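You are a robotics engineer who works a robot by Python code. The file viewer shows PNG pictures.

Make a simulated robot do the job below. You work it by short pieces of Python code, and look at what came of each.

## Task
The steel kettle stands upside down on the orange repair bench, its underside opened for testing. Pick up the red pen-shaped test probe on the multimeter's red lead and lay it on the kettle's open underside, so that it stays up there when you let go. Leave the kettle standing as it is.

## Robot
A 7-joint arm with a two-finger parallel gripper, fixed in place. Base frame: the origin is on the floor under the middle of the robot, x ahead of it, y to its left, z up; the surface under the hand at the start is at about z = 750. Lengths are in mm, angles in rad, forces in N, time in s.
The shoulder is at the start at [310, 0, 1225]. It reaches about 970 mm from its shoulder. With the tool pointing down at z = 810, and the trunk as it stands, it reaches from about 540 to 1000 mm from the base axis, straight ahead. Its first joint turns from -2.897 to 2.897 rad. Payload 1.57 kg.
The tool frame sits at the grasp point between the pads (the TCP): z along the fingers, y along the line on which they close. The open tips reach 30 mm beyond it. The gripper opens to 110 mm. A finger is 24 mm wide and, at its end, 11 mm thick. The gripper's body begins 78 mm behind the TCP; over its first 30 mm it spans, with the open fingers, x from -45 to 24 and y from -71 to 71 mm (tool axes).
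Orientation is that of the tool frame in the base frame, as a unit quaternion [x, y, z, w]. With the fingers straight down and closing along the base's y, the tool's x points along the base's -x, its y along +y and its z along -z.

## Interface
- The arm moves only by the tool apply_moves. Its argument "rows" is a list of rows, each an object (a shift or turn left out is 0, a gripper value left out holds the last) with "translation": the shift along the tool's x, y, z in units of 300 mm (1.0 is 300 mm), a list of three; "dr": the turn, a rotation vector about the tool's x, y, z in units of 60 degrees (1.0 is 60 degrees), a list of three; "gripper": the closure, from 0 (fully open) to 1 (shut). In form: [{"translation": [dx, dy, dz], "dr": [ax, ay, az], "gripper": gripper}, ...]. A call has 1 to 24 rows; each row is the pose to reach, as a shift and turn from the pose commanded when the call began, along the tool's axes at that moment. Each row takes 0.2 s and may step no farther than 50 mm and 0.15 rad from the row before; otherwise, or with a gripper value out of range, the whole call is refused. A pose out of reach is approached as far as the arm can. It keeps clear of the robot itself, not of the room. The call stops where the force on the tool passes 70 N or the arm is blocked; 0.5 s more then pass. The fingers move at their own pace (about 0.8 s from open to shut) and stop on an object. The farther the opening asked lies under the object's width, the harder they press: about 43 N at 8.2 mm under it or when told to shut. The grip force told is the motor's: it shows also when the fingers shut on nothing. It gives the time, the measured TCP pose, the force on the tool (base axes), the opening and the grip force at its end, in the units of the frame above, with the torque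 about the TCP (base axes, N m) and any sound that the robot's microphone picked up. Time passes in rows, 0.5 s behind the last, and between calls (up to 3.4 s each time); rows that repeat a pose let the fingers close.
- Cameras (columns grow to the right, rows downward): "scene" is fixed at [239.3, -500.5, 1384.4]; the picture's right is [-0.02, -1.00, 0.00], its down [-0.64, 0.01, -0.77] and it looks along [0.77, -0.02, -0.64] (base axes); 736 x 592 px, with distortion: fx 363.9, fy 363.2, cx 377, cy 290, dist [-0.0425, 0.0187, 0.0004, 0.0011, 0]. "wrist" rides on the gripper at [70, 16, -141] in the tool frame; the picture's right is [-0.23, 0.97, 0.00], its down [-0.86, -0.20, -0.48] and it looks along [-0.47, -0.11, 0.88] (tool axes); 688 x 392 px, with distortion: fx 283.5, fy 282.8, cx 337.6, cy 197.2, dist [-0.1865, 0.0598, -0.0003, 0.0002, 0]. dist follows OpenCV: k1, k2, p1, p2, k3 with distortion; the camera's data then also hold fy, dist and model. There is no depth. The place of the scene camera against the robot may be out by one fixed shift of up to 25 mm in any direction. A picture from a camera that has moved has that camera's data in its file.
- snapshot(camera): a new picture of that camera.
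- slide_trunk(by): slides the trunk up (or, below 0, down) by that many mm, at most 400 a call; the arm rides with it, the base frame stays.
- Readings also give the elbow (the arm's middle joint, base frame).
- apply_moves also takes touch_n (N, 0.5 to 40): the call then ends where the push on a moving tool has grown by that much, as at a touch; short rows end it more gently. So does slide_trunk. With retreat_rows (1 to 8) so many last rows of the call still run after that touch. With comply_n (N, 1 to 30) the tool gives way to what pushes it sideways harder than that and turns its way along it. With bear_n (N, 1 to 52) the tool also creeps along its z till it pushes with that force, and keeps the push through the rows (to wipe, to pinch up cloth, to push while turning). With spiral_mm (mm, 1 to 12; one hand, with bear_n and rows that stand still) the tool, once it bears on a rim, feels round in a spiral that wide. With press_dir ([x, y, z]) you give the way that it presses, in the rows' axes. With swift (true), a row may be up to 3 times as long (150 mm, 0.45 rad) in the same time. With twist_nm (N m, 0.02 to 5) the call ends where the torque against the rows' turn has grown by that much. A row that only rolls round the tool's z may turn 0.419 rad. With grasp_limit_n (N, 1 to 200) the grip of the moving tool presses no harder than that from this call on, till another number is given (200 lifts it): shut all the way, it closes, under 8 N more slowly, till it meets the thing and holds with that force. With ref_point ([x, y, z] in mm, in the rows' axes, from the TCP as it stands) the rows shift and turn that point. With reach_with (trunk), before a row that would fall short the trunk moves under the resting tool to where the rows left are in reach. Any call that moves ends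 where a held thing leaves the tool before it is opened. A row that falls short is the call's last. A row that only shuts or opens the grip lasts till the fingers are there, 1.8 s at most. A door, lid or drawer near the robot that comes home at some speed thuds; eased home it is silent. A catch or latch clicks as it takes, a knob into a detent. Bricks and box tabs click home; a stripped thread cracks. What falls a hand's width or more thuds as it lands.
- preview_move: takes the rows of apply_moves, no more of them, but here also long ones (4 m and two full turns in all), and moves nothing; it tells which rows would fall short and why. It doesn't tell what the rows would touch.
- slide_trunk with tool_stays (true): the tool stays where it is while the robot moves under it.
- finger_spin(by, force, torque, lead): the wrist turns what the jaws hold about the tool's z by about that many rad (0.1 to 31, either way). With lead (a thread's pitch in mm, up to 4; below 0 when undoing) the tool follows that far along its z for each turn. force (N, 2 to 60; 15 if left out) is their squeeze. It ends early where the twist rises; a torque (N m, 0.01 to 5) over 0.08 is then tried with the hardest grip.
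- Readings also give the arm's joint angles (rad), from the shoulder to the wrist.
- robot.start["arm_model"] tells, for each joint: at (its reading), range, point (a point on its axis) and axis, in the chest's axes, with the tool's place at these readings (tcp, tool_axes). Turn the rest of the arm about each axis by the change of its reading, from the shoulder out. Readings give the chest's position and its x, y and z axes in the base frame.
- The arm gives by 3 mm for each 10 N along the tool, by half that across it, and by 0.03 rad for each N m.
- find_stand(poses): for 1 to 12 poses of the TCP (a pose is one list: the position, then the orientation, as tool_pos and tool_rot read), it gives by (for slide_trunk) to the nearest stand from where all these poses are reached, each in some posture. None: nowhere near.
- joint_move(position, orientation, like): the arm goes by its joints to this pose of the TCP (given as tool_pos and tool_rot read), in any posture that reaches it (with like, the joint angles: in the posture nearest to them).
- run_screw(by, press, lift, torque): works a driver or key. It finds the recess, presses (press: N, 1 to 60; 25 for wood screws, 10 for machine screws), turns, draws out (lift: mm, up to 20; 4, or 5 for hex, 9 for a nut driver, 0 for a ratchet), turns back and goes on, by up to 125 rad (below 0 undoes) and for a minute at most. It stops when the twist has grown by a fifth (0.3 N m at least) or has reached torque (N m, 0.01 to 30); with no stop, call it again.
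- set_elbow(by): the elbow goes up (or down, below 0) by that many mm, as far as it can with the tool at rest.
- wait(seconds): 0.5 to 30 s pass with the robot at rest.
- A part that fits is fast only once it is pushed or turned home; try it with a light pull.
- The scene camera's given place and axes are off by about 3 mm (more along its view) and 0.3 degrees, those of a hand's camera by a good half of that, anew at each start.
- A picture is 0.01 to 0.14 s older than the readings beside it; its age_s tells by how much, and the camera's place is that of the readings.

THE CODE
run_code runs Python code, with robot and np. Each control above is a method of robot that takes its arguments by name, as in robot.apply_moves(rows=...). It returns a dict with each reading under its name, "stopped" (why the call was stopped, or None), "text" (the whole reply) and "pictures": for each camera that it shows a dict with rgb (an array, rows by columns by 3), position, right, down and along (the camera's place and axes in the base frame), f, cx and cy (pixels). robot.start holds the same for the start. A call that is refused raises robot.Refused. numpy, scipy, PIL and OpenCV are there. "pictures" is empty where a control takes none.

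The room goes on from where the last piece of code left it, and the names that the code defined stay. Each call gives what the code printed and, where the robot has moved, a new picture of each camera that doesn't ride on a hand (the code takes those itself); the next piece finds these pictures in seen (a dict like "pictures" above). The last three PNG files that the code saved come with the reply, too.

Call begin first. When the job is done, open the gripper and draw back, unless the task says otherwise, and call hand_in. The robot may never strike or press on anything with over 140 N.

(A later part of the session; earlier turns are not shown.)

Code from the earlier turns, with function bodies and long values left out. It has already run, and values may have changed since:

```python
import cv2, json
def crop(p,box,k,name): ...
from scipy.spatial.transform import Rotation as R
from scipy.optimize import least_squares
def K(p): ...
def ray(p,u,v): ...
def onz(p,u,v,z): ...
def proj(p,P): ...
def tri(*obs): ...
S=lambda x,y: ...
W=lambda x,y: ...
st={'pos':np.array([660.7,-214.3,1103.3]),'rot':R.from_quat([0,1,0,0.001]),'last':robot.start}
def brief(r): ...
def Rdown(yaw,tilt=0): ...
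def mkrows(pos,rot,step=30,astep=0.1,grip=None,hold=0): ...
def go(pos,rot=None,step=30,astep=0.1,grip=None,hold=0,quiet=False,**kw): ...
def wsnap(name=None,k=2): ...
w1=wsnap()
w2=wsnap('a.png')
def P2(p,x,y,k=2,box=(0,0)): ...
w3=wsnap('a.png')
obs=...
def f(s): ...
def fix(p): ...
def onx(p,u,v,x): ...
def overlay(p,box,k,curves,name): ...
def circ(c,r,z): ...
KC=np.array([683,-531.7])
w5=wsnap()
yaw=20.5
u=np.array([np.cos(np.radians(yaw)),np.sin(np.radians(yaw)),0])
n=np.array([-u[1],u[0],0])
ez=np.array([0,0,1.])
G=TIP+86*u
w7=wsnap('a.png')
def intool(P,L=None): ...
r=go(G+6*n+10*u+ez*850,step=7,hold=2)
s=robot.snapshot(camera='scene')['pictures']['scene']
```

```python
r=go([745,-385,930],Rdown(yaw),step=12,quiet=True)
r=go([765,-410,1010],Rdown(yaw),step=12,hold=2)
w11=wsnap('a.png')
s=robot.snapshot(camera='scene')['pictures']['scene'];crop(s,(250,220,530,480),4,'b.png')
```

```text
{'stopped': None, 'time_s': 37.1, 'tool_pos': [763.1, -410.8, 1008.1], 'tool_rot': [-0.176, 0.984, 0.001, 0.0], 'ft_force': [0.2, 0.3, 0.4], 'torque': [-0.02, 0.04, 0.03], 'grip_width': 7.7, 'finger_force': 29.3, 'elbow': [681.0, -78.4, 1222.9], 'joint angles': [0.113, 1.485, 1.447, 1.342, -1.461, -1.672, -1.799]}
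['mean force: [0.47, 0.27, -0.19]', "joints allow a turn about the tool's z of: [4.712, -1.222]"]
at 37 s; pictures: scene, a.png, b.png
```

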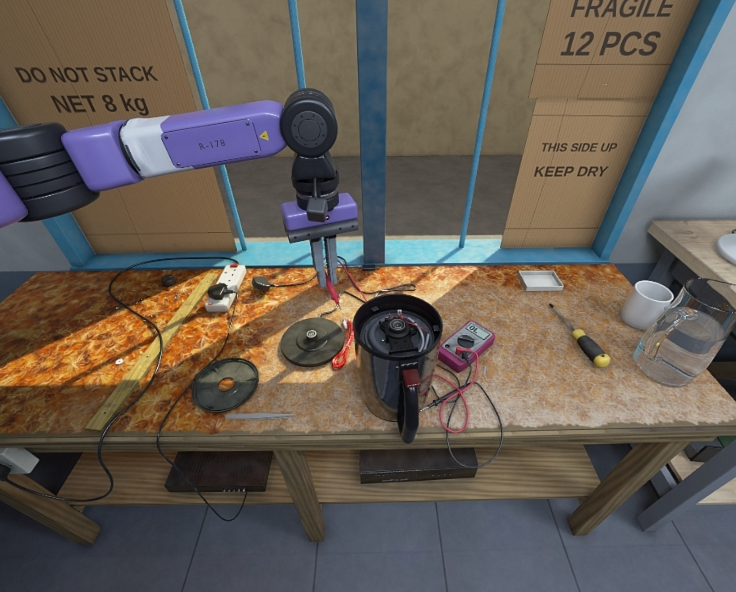

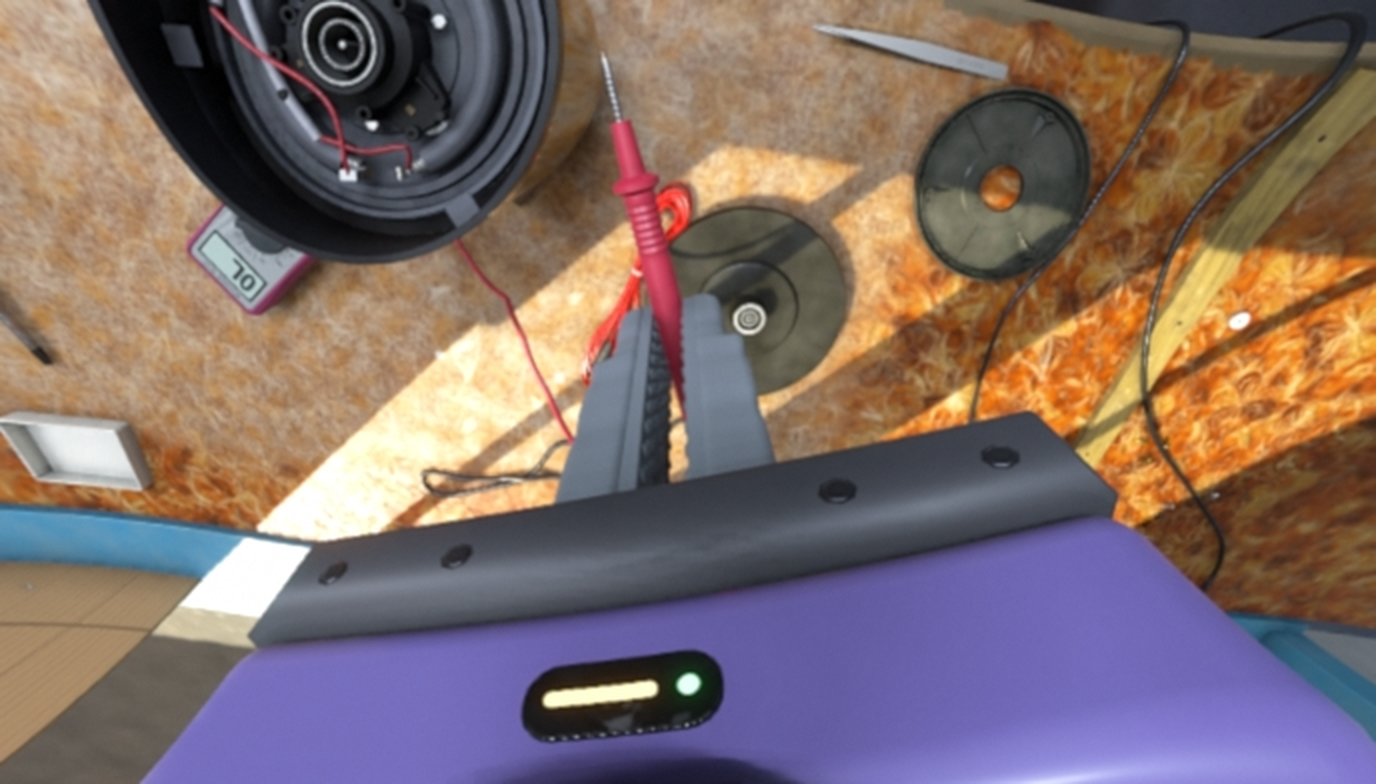

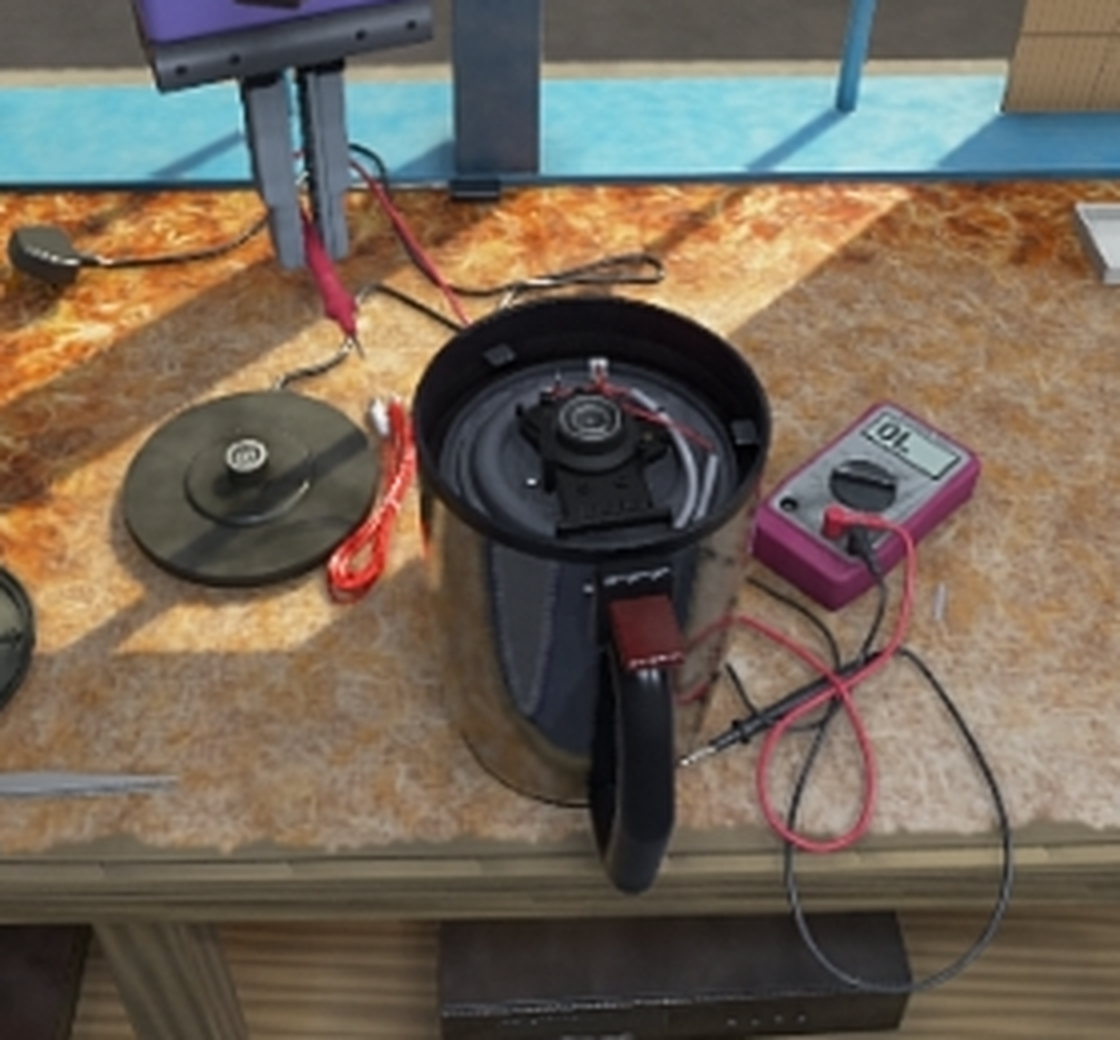

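```python
print('conn',tri(*obs['conn'][0],P2(w11,342,44),P2(w5,87,381)))
print('screw',tri(P2(w1,466,245),P2(w2,697,148),P2(w3,418,305),P2(w11,439,21),P2(w5,216,322)))
print('tabR',tri(*obs['tabR'][0],P2(w11,461,210),P2(w5,280,517)))
print('post',tri(P2(w2,682,148),P2(w5,144,334),P2(w11,399,3)))
print('lug brass',tri(P2(w2,696,221),P2(w5,202,419),P2(w11,410,109)))
print('elem end',tri(P2(w2,705,260),P2(w5,226,464),P2(w11,420,165)))
KC3=np.array([683,-531.7,0])
def uv(y): return np.array([np.cos(np.radians(y)),np.sin(np.radians(y)),0]),np.array([-np.sin(np.radians(y)),np.cos(np.radians(y)),0])
py=18;pu,pn=uv(py)
T=KC3+28*pu+32*pn+ez*1010;print(T)
r=go(T,Rdown(py),step=10,hold=3)
w12=wsnap('a.png')
s=robot.snapshot(camera='scene')['pictures']['scene'];crop(s,(250,220,530,480),4,'b.png')
```

```text
conn (array([ 683.2, -532.2,  950.1]), [1.5, 0.6, 0.4, 0.6, 1.0, 1.0])
screw (array([ 672.5, -508.4,  924.7]), [0.2, 0.5, 0.5, 0.5, 0.3])
tabR (array([ 739.5, -495.2,  935.6]), [0.8, 0.3, 0.2, 1.2, 0.2])
post (array([ 669.7, -514.8,  943.6]), [0.3, 0.3, 0.4])
lug brass (array([ 704. , -516.1,  933.2]), [0.5, 0.3, 0.6])
elem end (array([ 724.6, -515.5,  929.4]), [0.5, 0.6, 0.9])
[ 699.7 -492.6 1010. ]
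{'stopped': None, 'time_s': 40.0, 'tool_pos': [699.2, -492.6, 1009.6], 'tool_rot': [-0.159, 0.987, -0.002, -0.003], 'ft_force': [-0.5, 0.2, 0.1], 'torque': [0.0, 0.05, -0.02], 'grip_width': 7.7, 'finger_force': 29.9, 'elbow': [660.3, -154.3, 1229.2], 'joint angles': [0.314, 1.503, 1.461, 1.262, -1.478, -1.651, -1.888]}
['mean force: [0.06, 0.33, 0.0]', "joints allow a turn about the tool's z of: [4.887, -1.047]"]
at 40 s; pictures: scene, a.png, b.png
```

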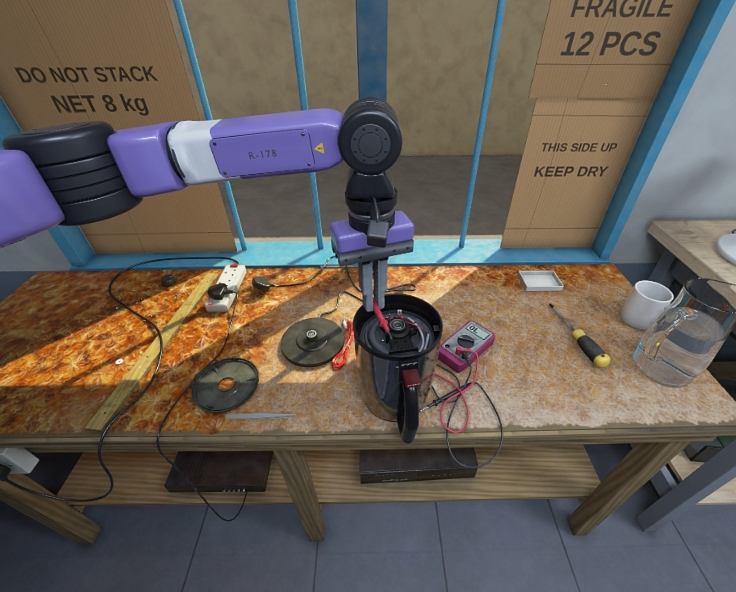

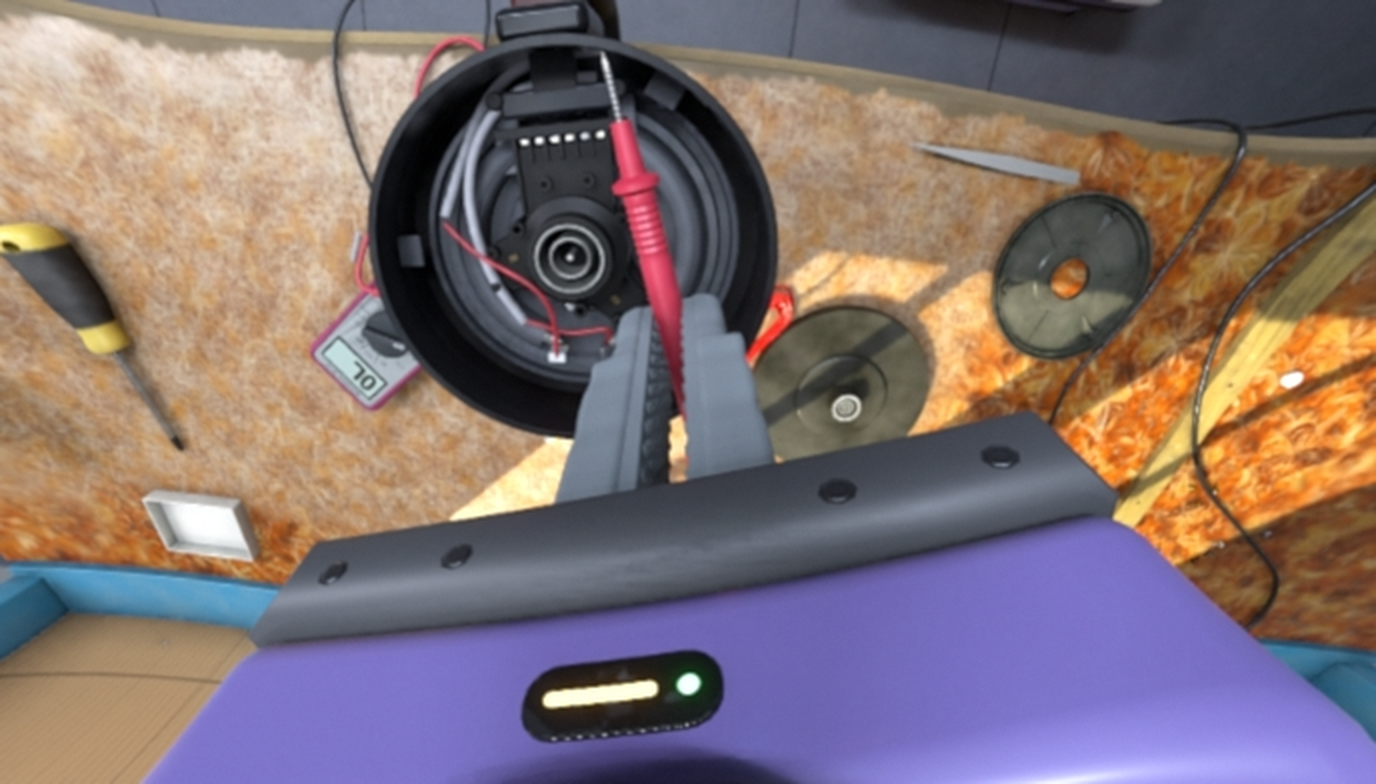

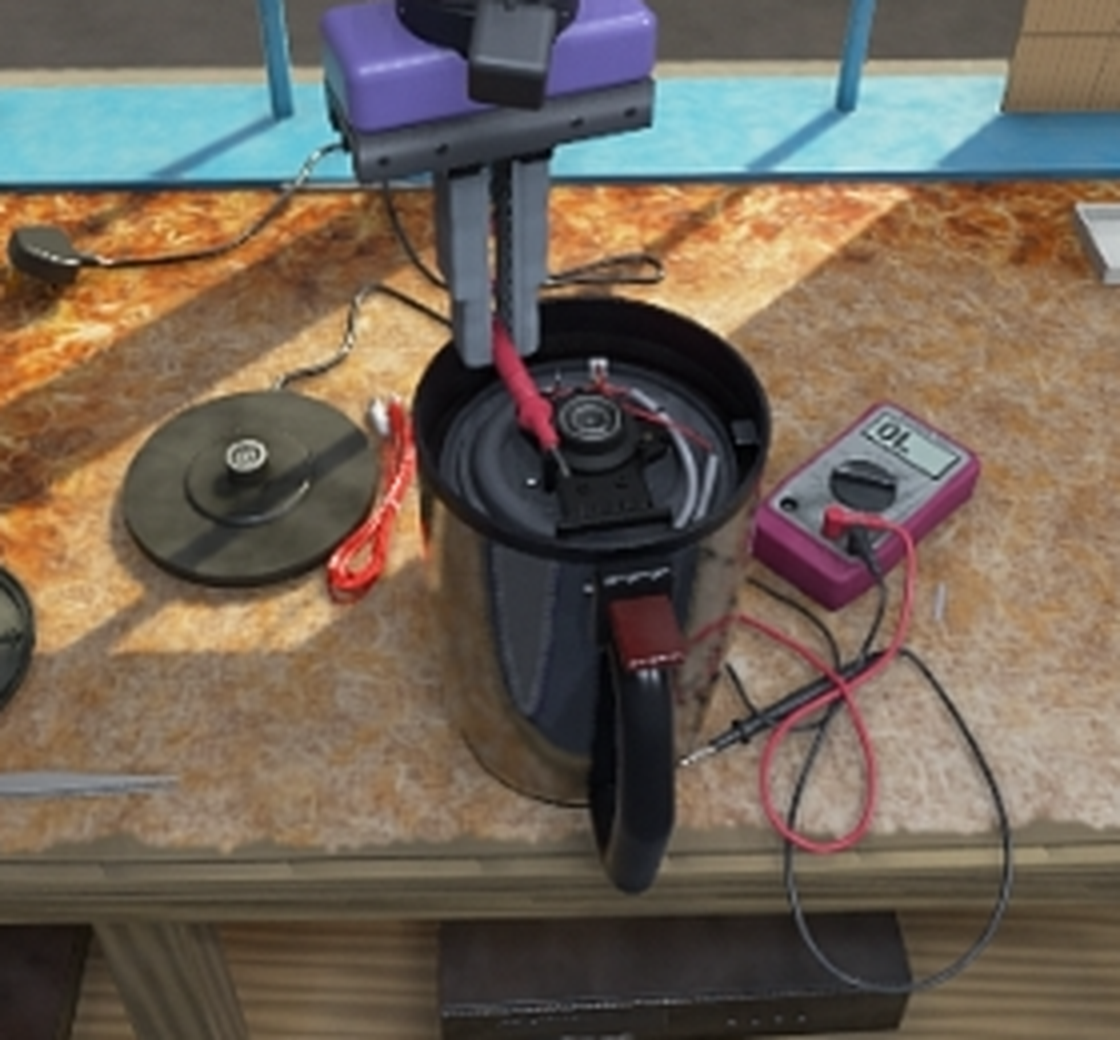

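```python
def kc(P): d=np.array(P)-KC3;return np.array([d@pu,d@pn,d[2]])
print('tab3',kc(tri(P2(w12,664,92),P2(w2,684,33),P2(w1,434,158))[0]),tri(P2(w12,664,92),P2(w2,684,33),P2(w1,434,158))[1])
print('conn',kc(onz(*P2(w12,570,257),950.5)))
for q in [(370,215),(776,250),(575,34),(560,437)]: P=kc(onz(*P2(w12,*q),952));print(P,np.hypot(*P[:2]))
def pose_for(uu,nn,z,tilt,yw=None):
    rot=Rdown(py if yw is None else yw,tilt); P=KC3+uu*pu+nn*pn+ez*z
    return P-rot.apply([0,0,25]),rot
p,ro=pose_for(29,33.5,975,-13);r=go(p,ro,step=6,astep=0.04,quiet=True)
p,ro=pose_for(29,33.5,960,-13);r=go(p,ro,step=3,touch_n=2,hold=3)
w13=wsnap()
pf,rf=pose_for(29,33.5,947,-13)
line=np.array([pf+rf.apply([x,0,25]) for x in (86,50,0,-43)]);print([kc(x) for x in line])
overlay(w13,(160,0,420,230),4.5,[(line,'lime'),(circ(KC,75.5,952),'cyan')]+[(line[i:i+1],'yellow') for i in range(4)],'a.png')
s=robot.snapshot(camera='scene')['pictures']['scene'];crop(s,(330,260,470,380),8,'b.png')
```

```text
tab3 [-46.6  45.  937.5] [0.3, 0.5, 0.3]
conn [  0.8  -1.2 950.5]
[-33.6 -68.7 952. ] 76.51549373106714
[ 14.3  72.  952. ] 73.44028942315609
[-70.4  21.5 952. ] 73.61939934226912
[ 73.  -28.2 952. ] 78.26572912645318
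{'stopped': None, 'time_s': 43.6, 'tool_pos': [693.3, -493.0, 984.3], 'tool_rot': [-0.154, 0.982, 0.017, 0.111], 'ft_force': [-0.4, 0.1, 0.1], 'torque': [0.02, -0.02, 0.03], 'grip_width': 7.7, 'finger_force': 30.2, 'elbow': [653.2, -166.2, 1227.9], 'joint angles': [0.356, 1.51, 1.569, 1.365, -1.306, -1.66, -2.025]}
['mean force: [-0.26, 0.08, 0.17]', "joints allow a turn about the tool's z of: [5.061, -1.047]"]
[array([-54.8,  33.5, 927.7]), array([-19.7,  33.5, 935.8]), array([ 29. ,  33.5, 947. ]), array([ 70.9,  33.5, 956.7])]
at 44 s; pictures: scene, a.png, b.png
```

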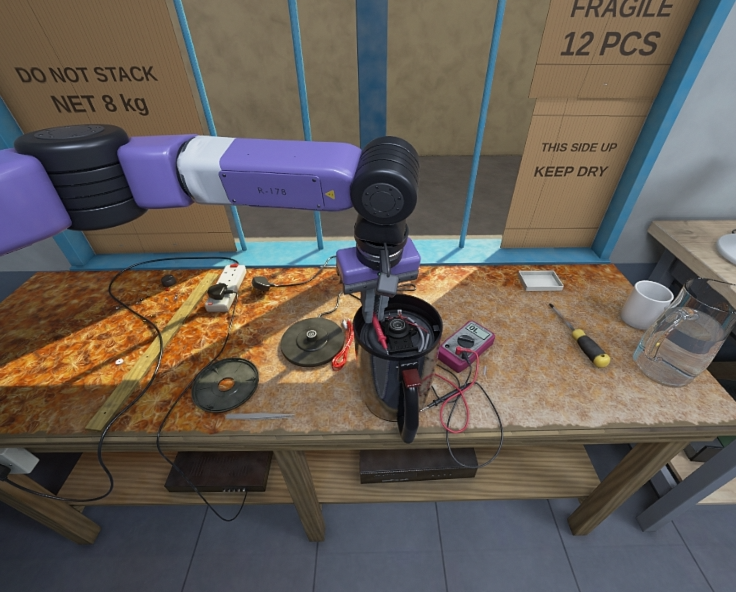

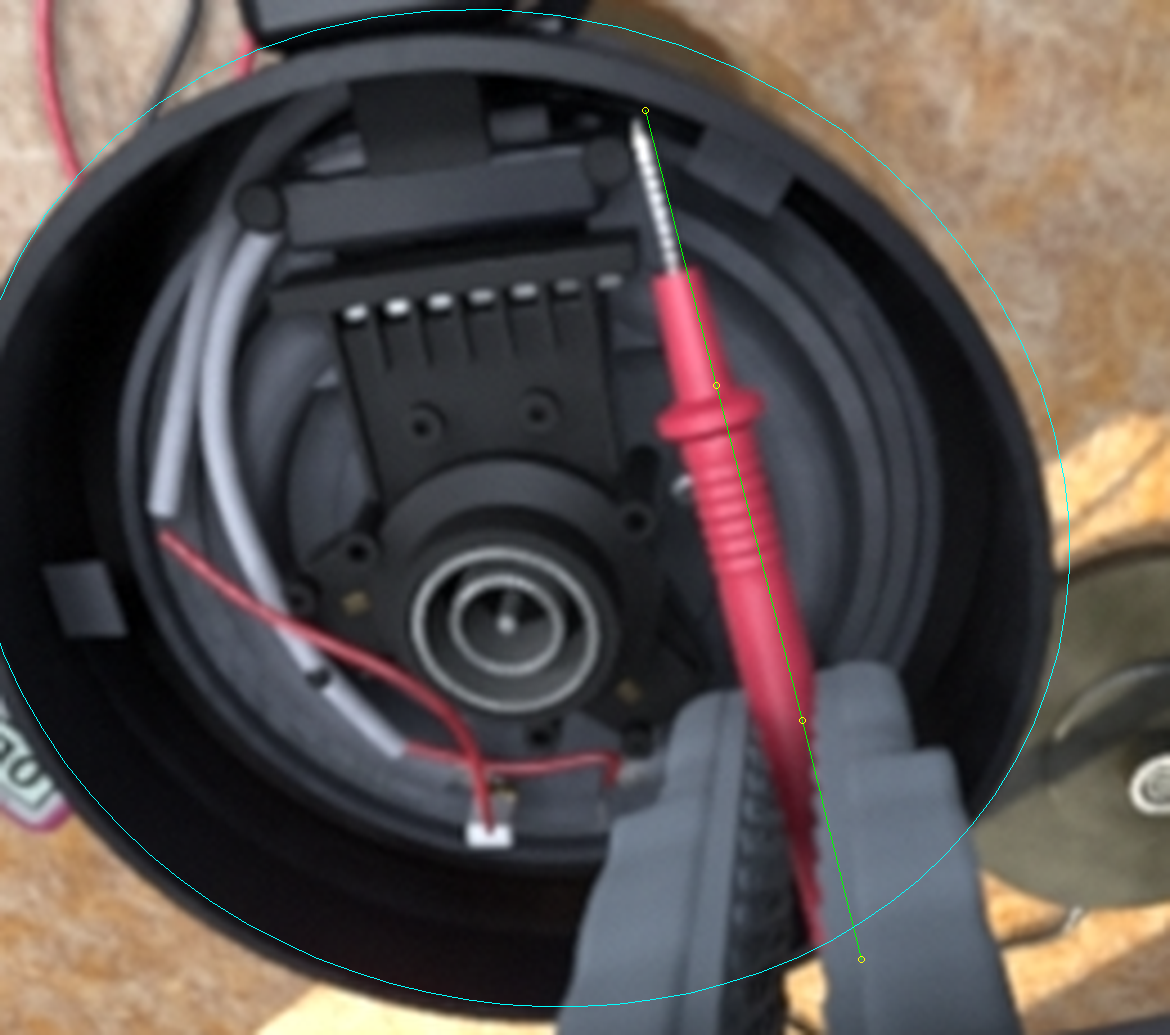

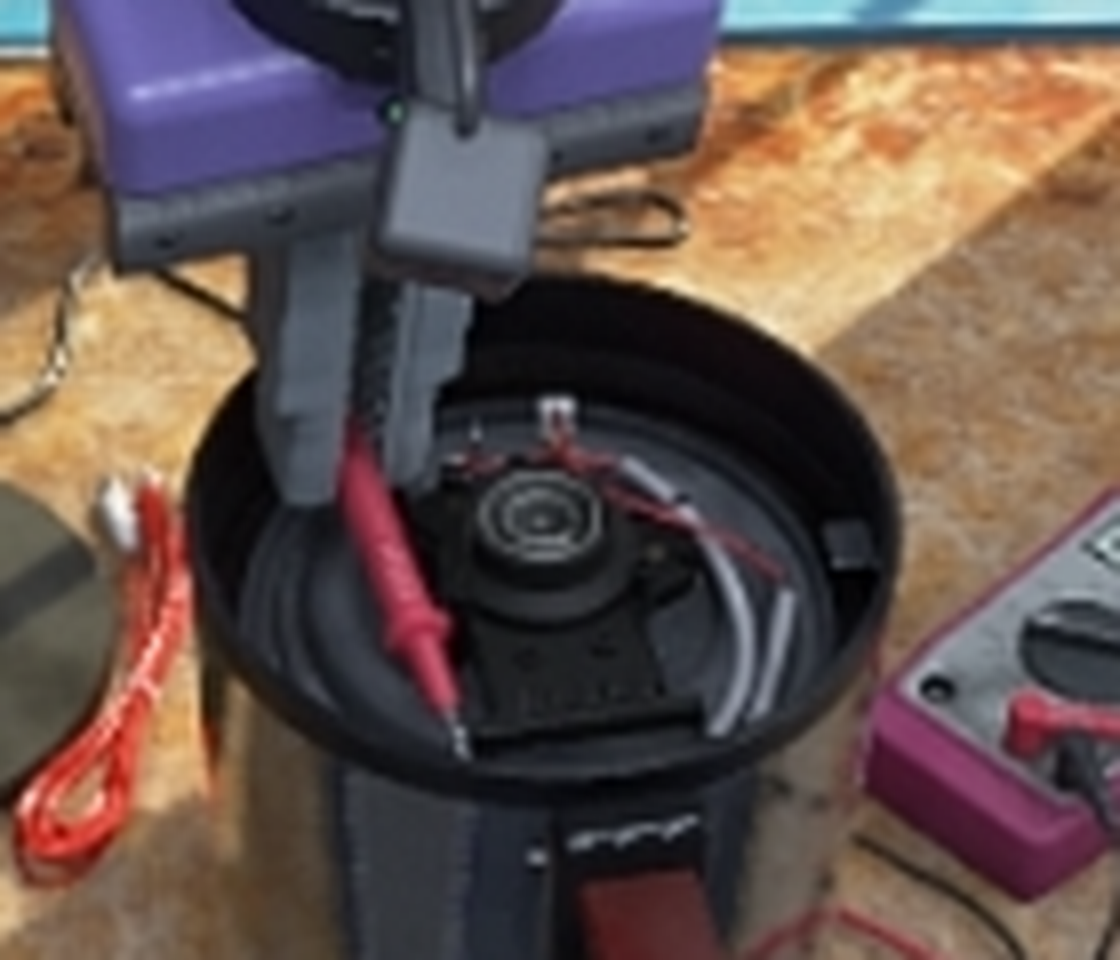

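```python
Q=lambda x,y:P2(w13,x,y,4.5,(160,0))
rim=[(0,258),(150,122),(300,52),(450,32),(600,50),(760,115),(900,225),(1000,375),(1050,530),(1045,690),(975,830),(560,1018),(400,1015),(200,945),(60,845)]
def f(x): return [np.linalg.norm(onz(*Q(*q),952)[:2]-x[:2])-x[2] for q in rim]
r=least_squares(f,[683,-531,75]);print(r.x,r.fun,kc([*r.x[:2],0]))
L=st['last'];Rm=R.from_quat(L['tool_rot']);Pm=np.array(L['tool_pos'])
def on_toolz(p,uu,vv,zt=25):
    o,d=ray(p,uu,vv);a=Rm.apply([0,0,1]);t=((Pm+zt*a-o)@a)/(d@a);return o+t*d
for nm,q in (('tip',(637,120)),('nose',(677,272)),('guard',(712,416)),('mid',(770,660))):
    P=on_toolz(*Q(*q));print(nm,kc(P),intool(P))
print('conn',kc(onz(*Q(507,623),950.5)))
print('bar end',kc(tri(Q(637,252),P2(w5,370/5*2,(150/5+70)*2))[0]))
for nm,q,z in (('inner rim',(660,97),952),('tab',(690,165),937.5),('tab',(770,215),937.5),('pivot',(608,163),940),('bar',(637,252),940),('post',(636,521),943.6),('innerrim back',(500,1003),952)):
    P=kc(onz(*Q(*q),z));print(nm,P)
```

```text
[ 687.8 -536.    78. ] [-0.8 -1.5 -0.6 -0.1  0.2  0.3  0.3 -0.2  0.4  1.4  0.8 -4.  -0.9  1.4
  3.4] [ 3.2 -5.6  0. ]
tip [-55.6  33.4 941. ] [85.1 -0.4 25. ]
nose [-37.9  33.5 945. ] [66.9 -0.3 25. ]
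guard [-20.4  33.2 949. ] [48.9 -0.5 25. ]
mid [ 12.   32.5 956.4] [15.7 -1.1 25. ]
conn [  0.2  -1.7 950.5]
bar end [-39.1  27.8 927.1]
inner rim [-58.7  37.6 952. ]
tab [-48.5  37.9 937.5]
tab [-40.2  45.9 937.5]
pivot [-51.6  28.6 940. ]
bar [-40.4  28.9 940. ]
post [ -6.7  18.7 943.6]
innerrim back [ 69.2 -29.9 952. ]
at 44 s; pictures: none, as the robot has not moved
```

```python
a=tri(Q(608,163),P2(w2,490,105,5,(225,0)),P2(w1,427,197,6,(130,50)));print('pivot',kc(a[0]),a[1])
p,ro=pose_for(29.5,32.5,960,-13,py-1.5);r=go(p,ro,hold=2,quiet=True)
p,ro=pose_for(29.5,32.5,943,-13,py-1.5);r=go(p,ro,step=0.8,touch_n=1.8)
L=st['last'];Rm=R.from_quat(L['tool_rot']);Pm=np.array(L['tool_pos']);print([kc(Pm+Rm.apply([x,0,25])) for x in (85,49,0,-43)])
brief(robot.wait(seconds=1))
w14=wsnap();crop(w14,(160,0,420,230),4.5,'a.png')
s=robot.snapshot(camera='scene')['pictures']['scene'];crop(s,(330,260,470,380),8,'b.png')
```

```text
pivot [-52.1  29.7 940.5] [1.1, 0.4, 0.8]
!! resync
{'stopped': "stopped in row 11: the force on the tool changed by as much as was asked; the commanded pose now lies on the row's line, as far along as the tool got", 'time_s': 47.2, 'tool_pos': [695.4, -494.0, 977.1], 'tool_rot': [-0.143, 0.983, 0.017, 0.112], 'ft_force': [0.8, 0.1, 0.5], 'torque': [0.0, -0.03, 0.0], 'grip_width': 7.7, 'finger_force': 29.7, 'elbow': [653.8, -165.5, 1226.4], 'joint angles': [0.356, 1.497, 1.574, 1.36, -1.293, -1.649, -1.998]}
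["joints allow a turn about the tool's z of: [4.887, -1.047]", "stopped in row 11: the force on the tool changed by as much as was asked; the commanded pose now lies on the row's line, as far along as the tool got"]
[array([-53.7,  34. , 933.6]), array([-18.7,  33.1, 941.7]), array([ 29.1,  31.9, 952.7]), array([ 71. ,  30.9, 962.4])]
{'stopped': None, 'time_s': 48.2, 'tool_pos': [695.4, -494.0, 977.1], 'tool_rot': [-0.143, 0.983, 0.017, 0.112], 'ft_force': [0.1, 0.5, -0.1], 'torque': [0.02, 0.02, -0.02], 'grip_width': 7.7, 'finger_force': 29.4, 'elbow': [653.8, -165.5, 1226.4], 'joint angles': [0.356, 1.497, 1.574, 1.36, -1.293, -1.649, -1.998]}
['mean force: [-0.03, 0.02, -0.3]']
at 48 s; pictures: scene, a.png, b.png
```

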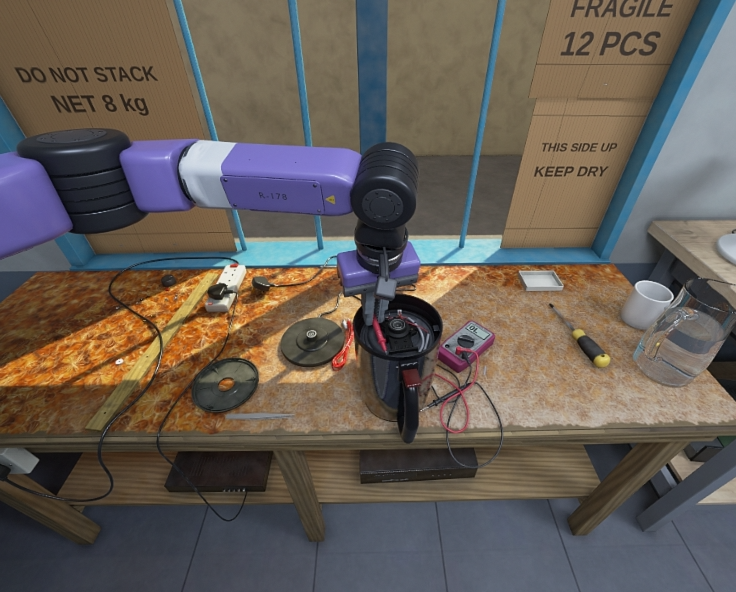

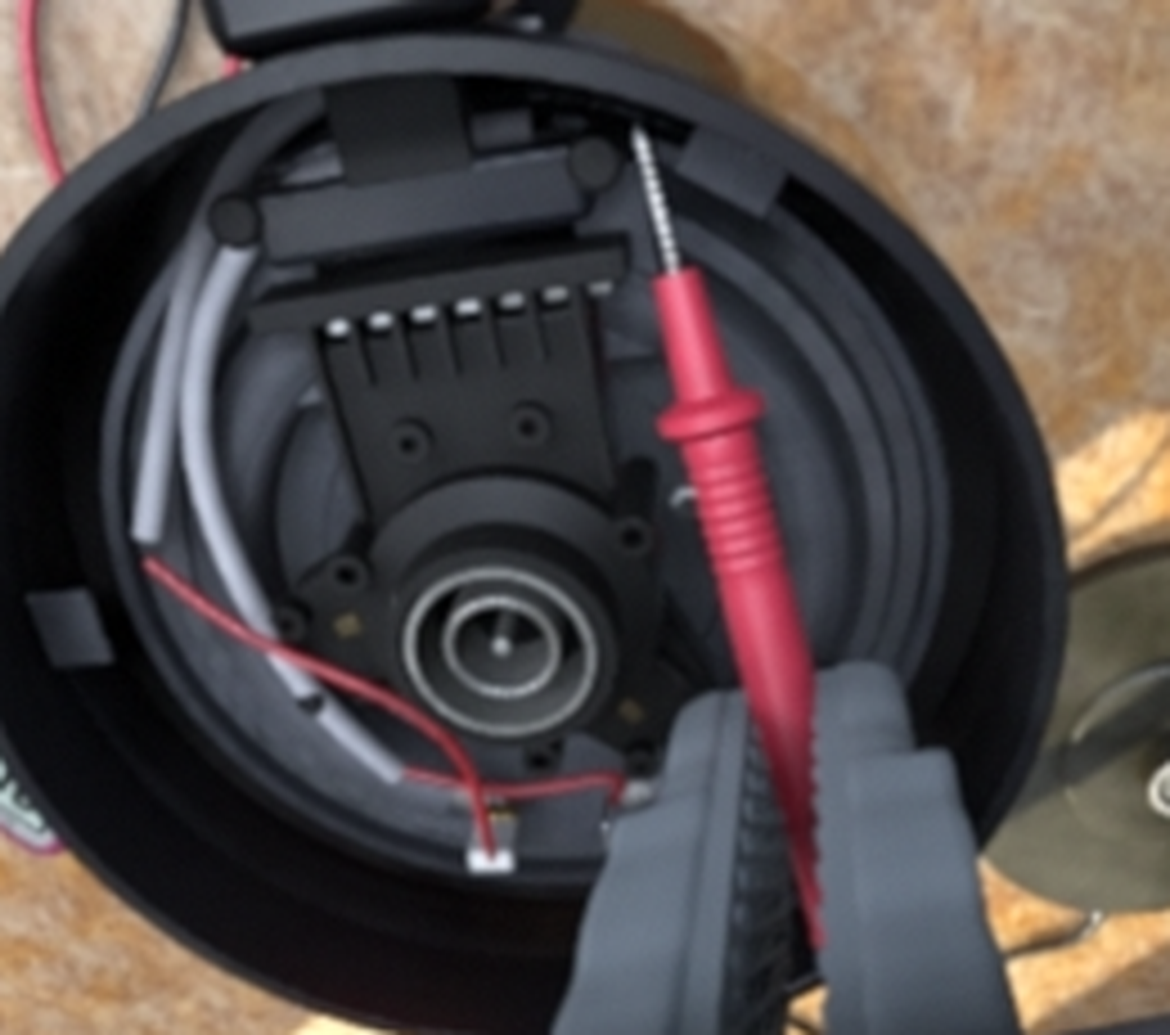

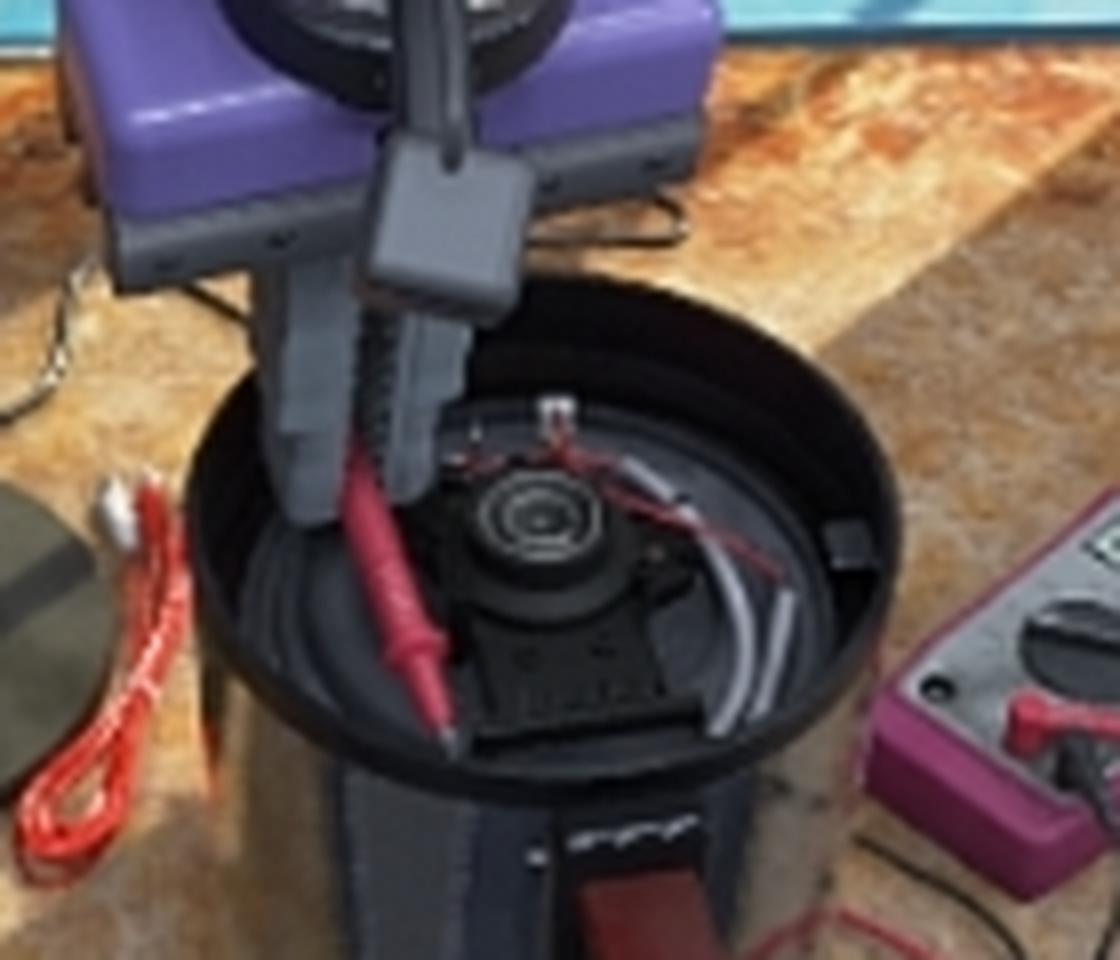

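```python
import re
def meanf(r):
    m=re.search(r'mean force: (\[.*?\])',r['text']);return json.loads(m.group(1)) if m else None
def rel(d,hold=5,**kw):
    Rm=R.from_quat(st['last']['tool_rot']);t=list(Rm.inv().apply(d)/300)
    r=robot.apply_moves(rows=[{'translation':t}]*(1+hold),**kw);st['last']=r;return r
def pz():
    L=st['last'];Rm=R.from_quat(L['tool_rot']);Pm=np.array(L['tool_pos']);return [kc(Pm+Rm.apply([x,0,25])) for x in (85,0,-43)]
for i in range(5):
    r=rel([0,0,-1.0]);r2=robot.wait(seconds=0.8);mf=meanf(r2)
    print(i,r['stopped'],mf,r2['torque'],pz())
    if np.linalg.norm(mf)>0.9:break
w15=wsnap();crop(w15,(160,0,420,230),4.5,'a.png')
s=robot.snapshot(camera='scene')['pictures']['scene'];crop(s,(330,260,470,380),8,'b.png')
```

```text
0 None [-0.46, -0.08, 0.87] [0.02, -0.06, 0.0] [array([-53.5,  33.9, 933.4]), array([ 29.3,  31.8, 952.8]), array([ 71.1,  30.7, 962.5])]
at 50 s; pictures: scene, a.png, b.png
```

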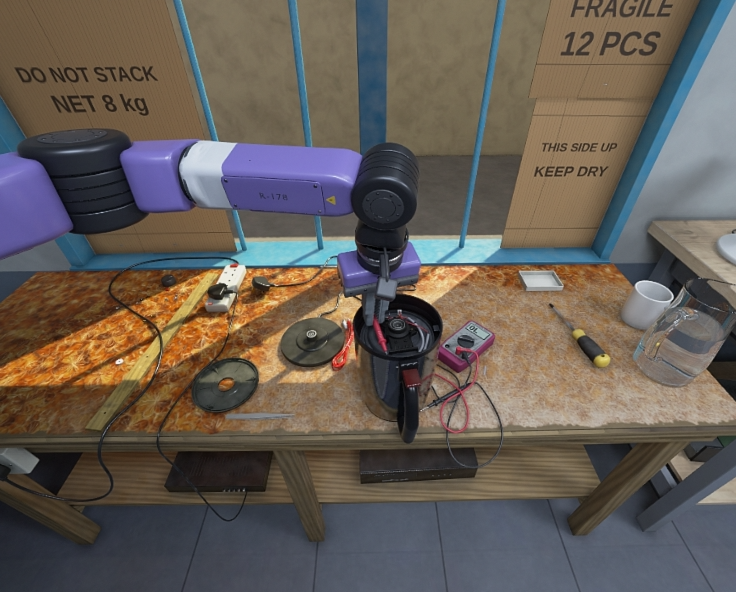

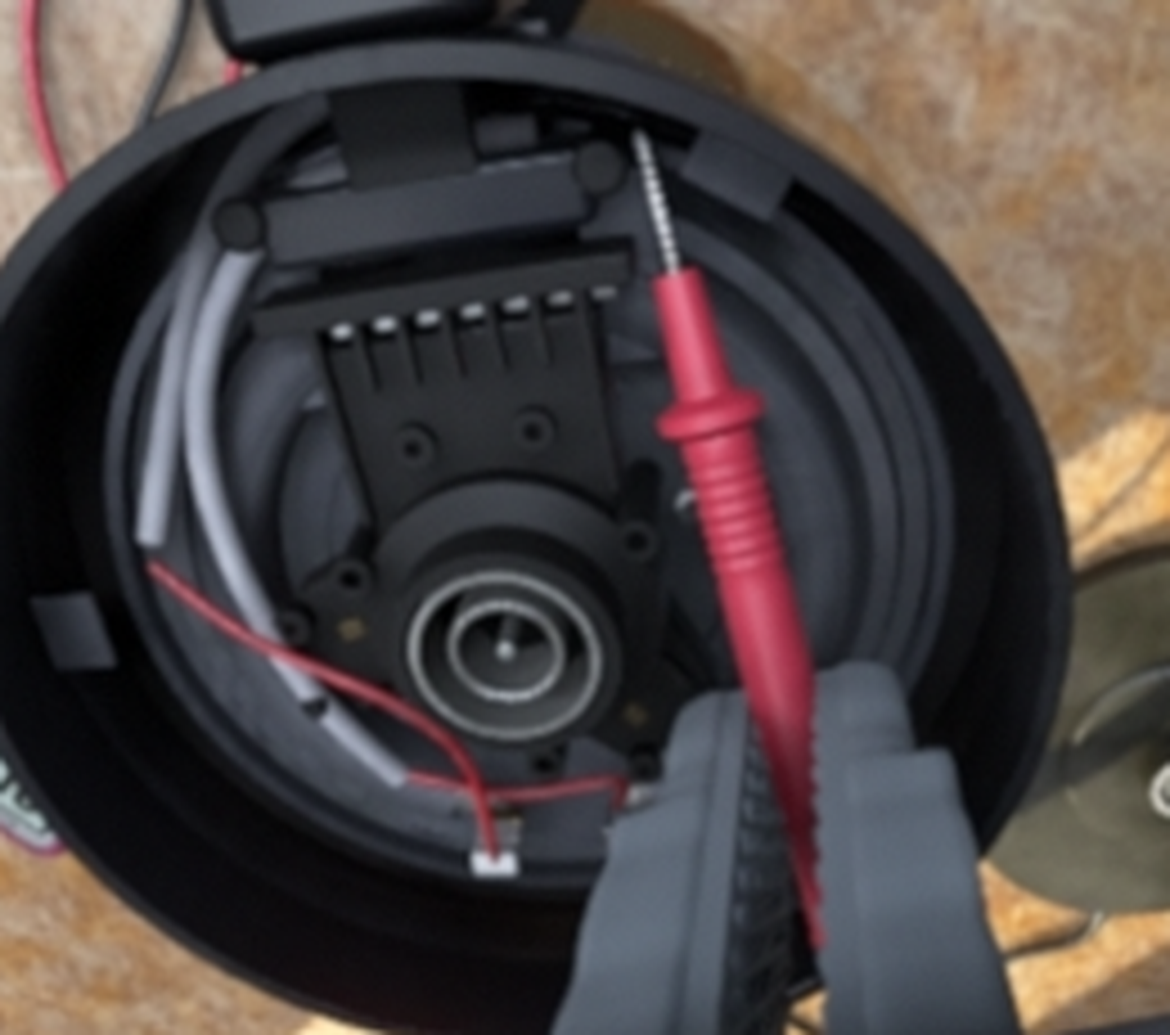

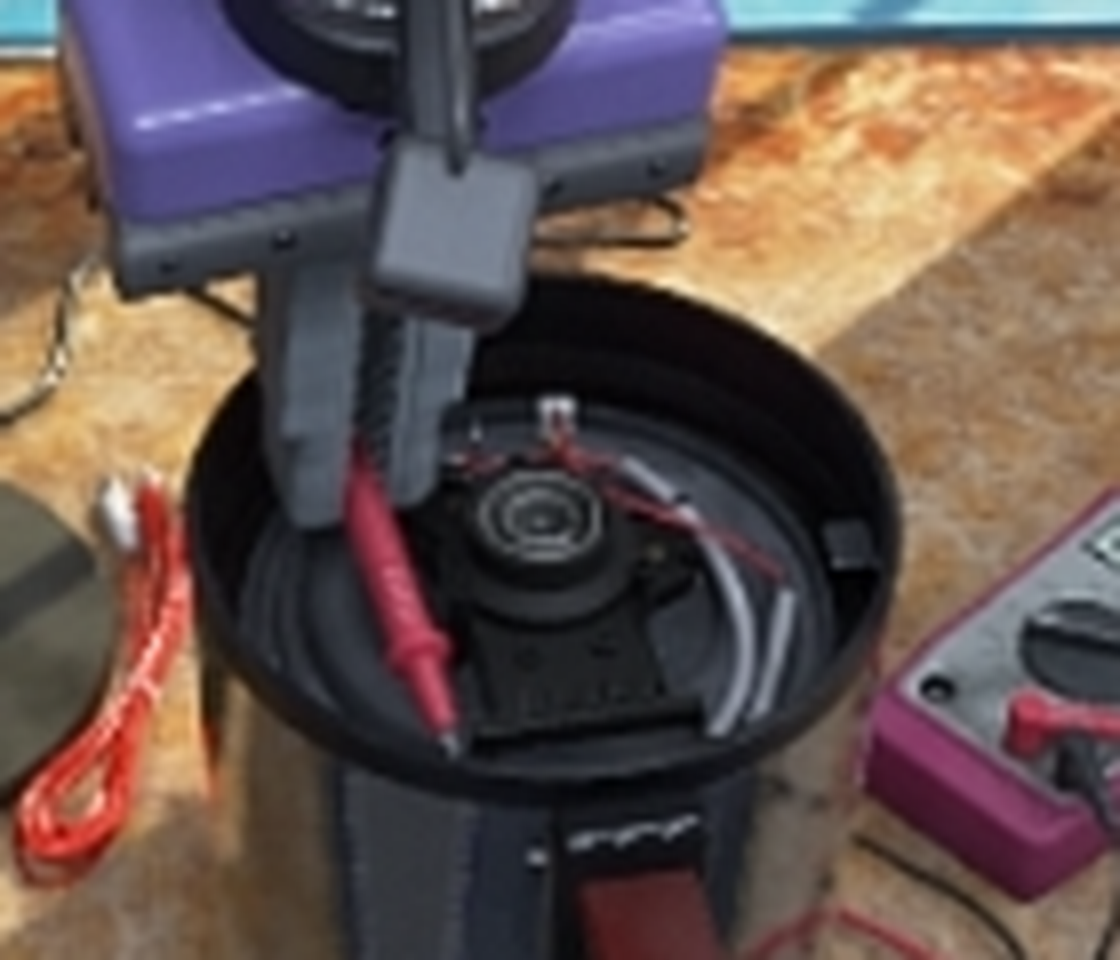

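```python
def avg(nr=10):
    F=[];T=[]
    for i in range(nr):
        r=robot.wait(seconds=0.5);F.append(meanf(r));T.append(r['torque'])
    st['last']=r
    return np.mean(F,0),np.mean(T,0)
F1,T1=avg(16);print(F1.round(2).tolist(),T1.round(3).tolist())
rel([0,0,-0.7]);F2,T2=avg(16);print(F2.round(2).tolist(),T2.round(3).tolist(),pz())
```

```text
[-0.13, -0.14, 0.58] [0.011, -0.017, -0.002]
[-0.29, -0.51, 2.68] [0.024, -0.098, -0.009] [array([-54.5,  33.2, 932.3]), array([ 28.2,  30.9, 951.8]), array([ 70.1,  29.8, 961.6])]
at 68 s; pictures: scene
```

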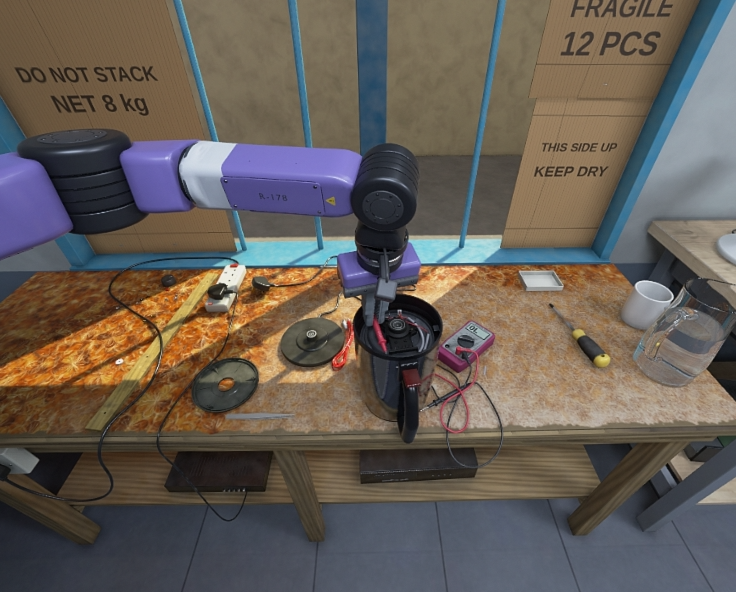

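```python
rel([0,0,1.0]);F,T=avg(4);print(F.round(2).tolist(),T.round(3).tolist(),pz())
for i in range(7):
    rows=[{'dr':[0,-0.5/60,0]},{'dr':[0,-1/60,0]},{'dr':[0,-1/60,0]}]
    r=robot.apply_moves(rows=rows,ref_point=[-36,0,28]);st['last']=r
    F,T=avg(4);print(i,r['stopped'],F.round(2).tolist(),T.round(3).tolist(),pz())
    if T[1]>0.035 or np.linalg.norm(F)>2:break
w16=wsnap();crop(w16,(160,0,420,230),4.5,'a.png')
s=robot.snapshot(camera='scene')['pictures']['scene'];crop(s,(330,260,470,380),8,'b.png')
```

```text
[-0.54, -0.72, 2.0] [0.022, -0.068, -0.005] [array([-53.9,  33.3, 932.6]), array([ 28.8,  31. , 952. ]), array([ 70.7,  29.9, 961.7])]
0 None [-0.52, -0.24, 1.25] [0.017, -0.045, -0.02] [array([-54.5,  34.7, 930.9]), array([ 28. ,  32.3, 951. ]), array([ 69.8,  31.1, 961.2])]
1 None [-0.43, -0.04, 1.44] [0.012, -0.053, -0.018] [array([-53.3,  34.7, 929.8]), array([ 28.8,  32.3, 951.8]), array([ 70.3,  31.1, 962.9])]
2 None [-1.16, -0.79, 1.42] [0.002, -0.032, -0.02] [array([-52.6,  34.7, 928.8]), array([ 29.3,  32.7, 951.6]), array([ 70.7,  31.7, 963.2])]
at 80 s; pictures: scene, a.png, b.png
```

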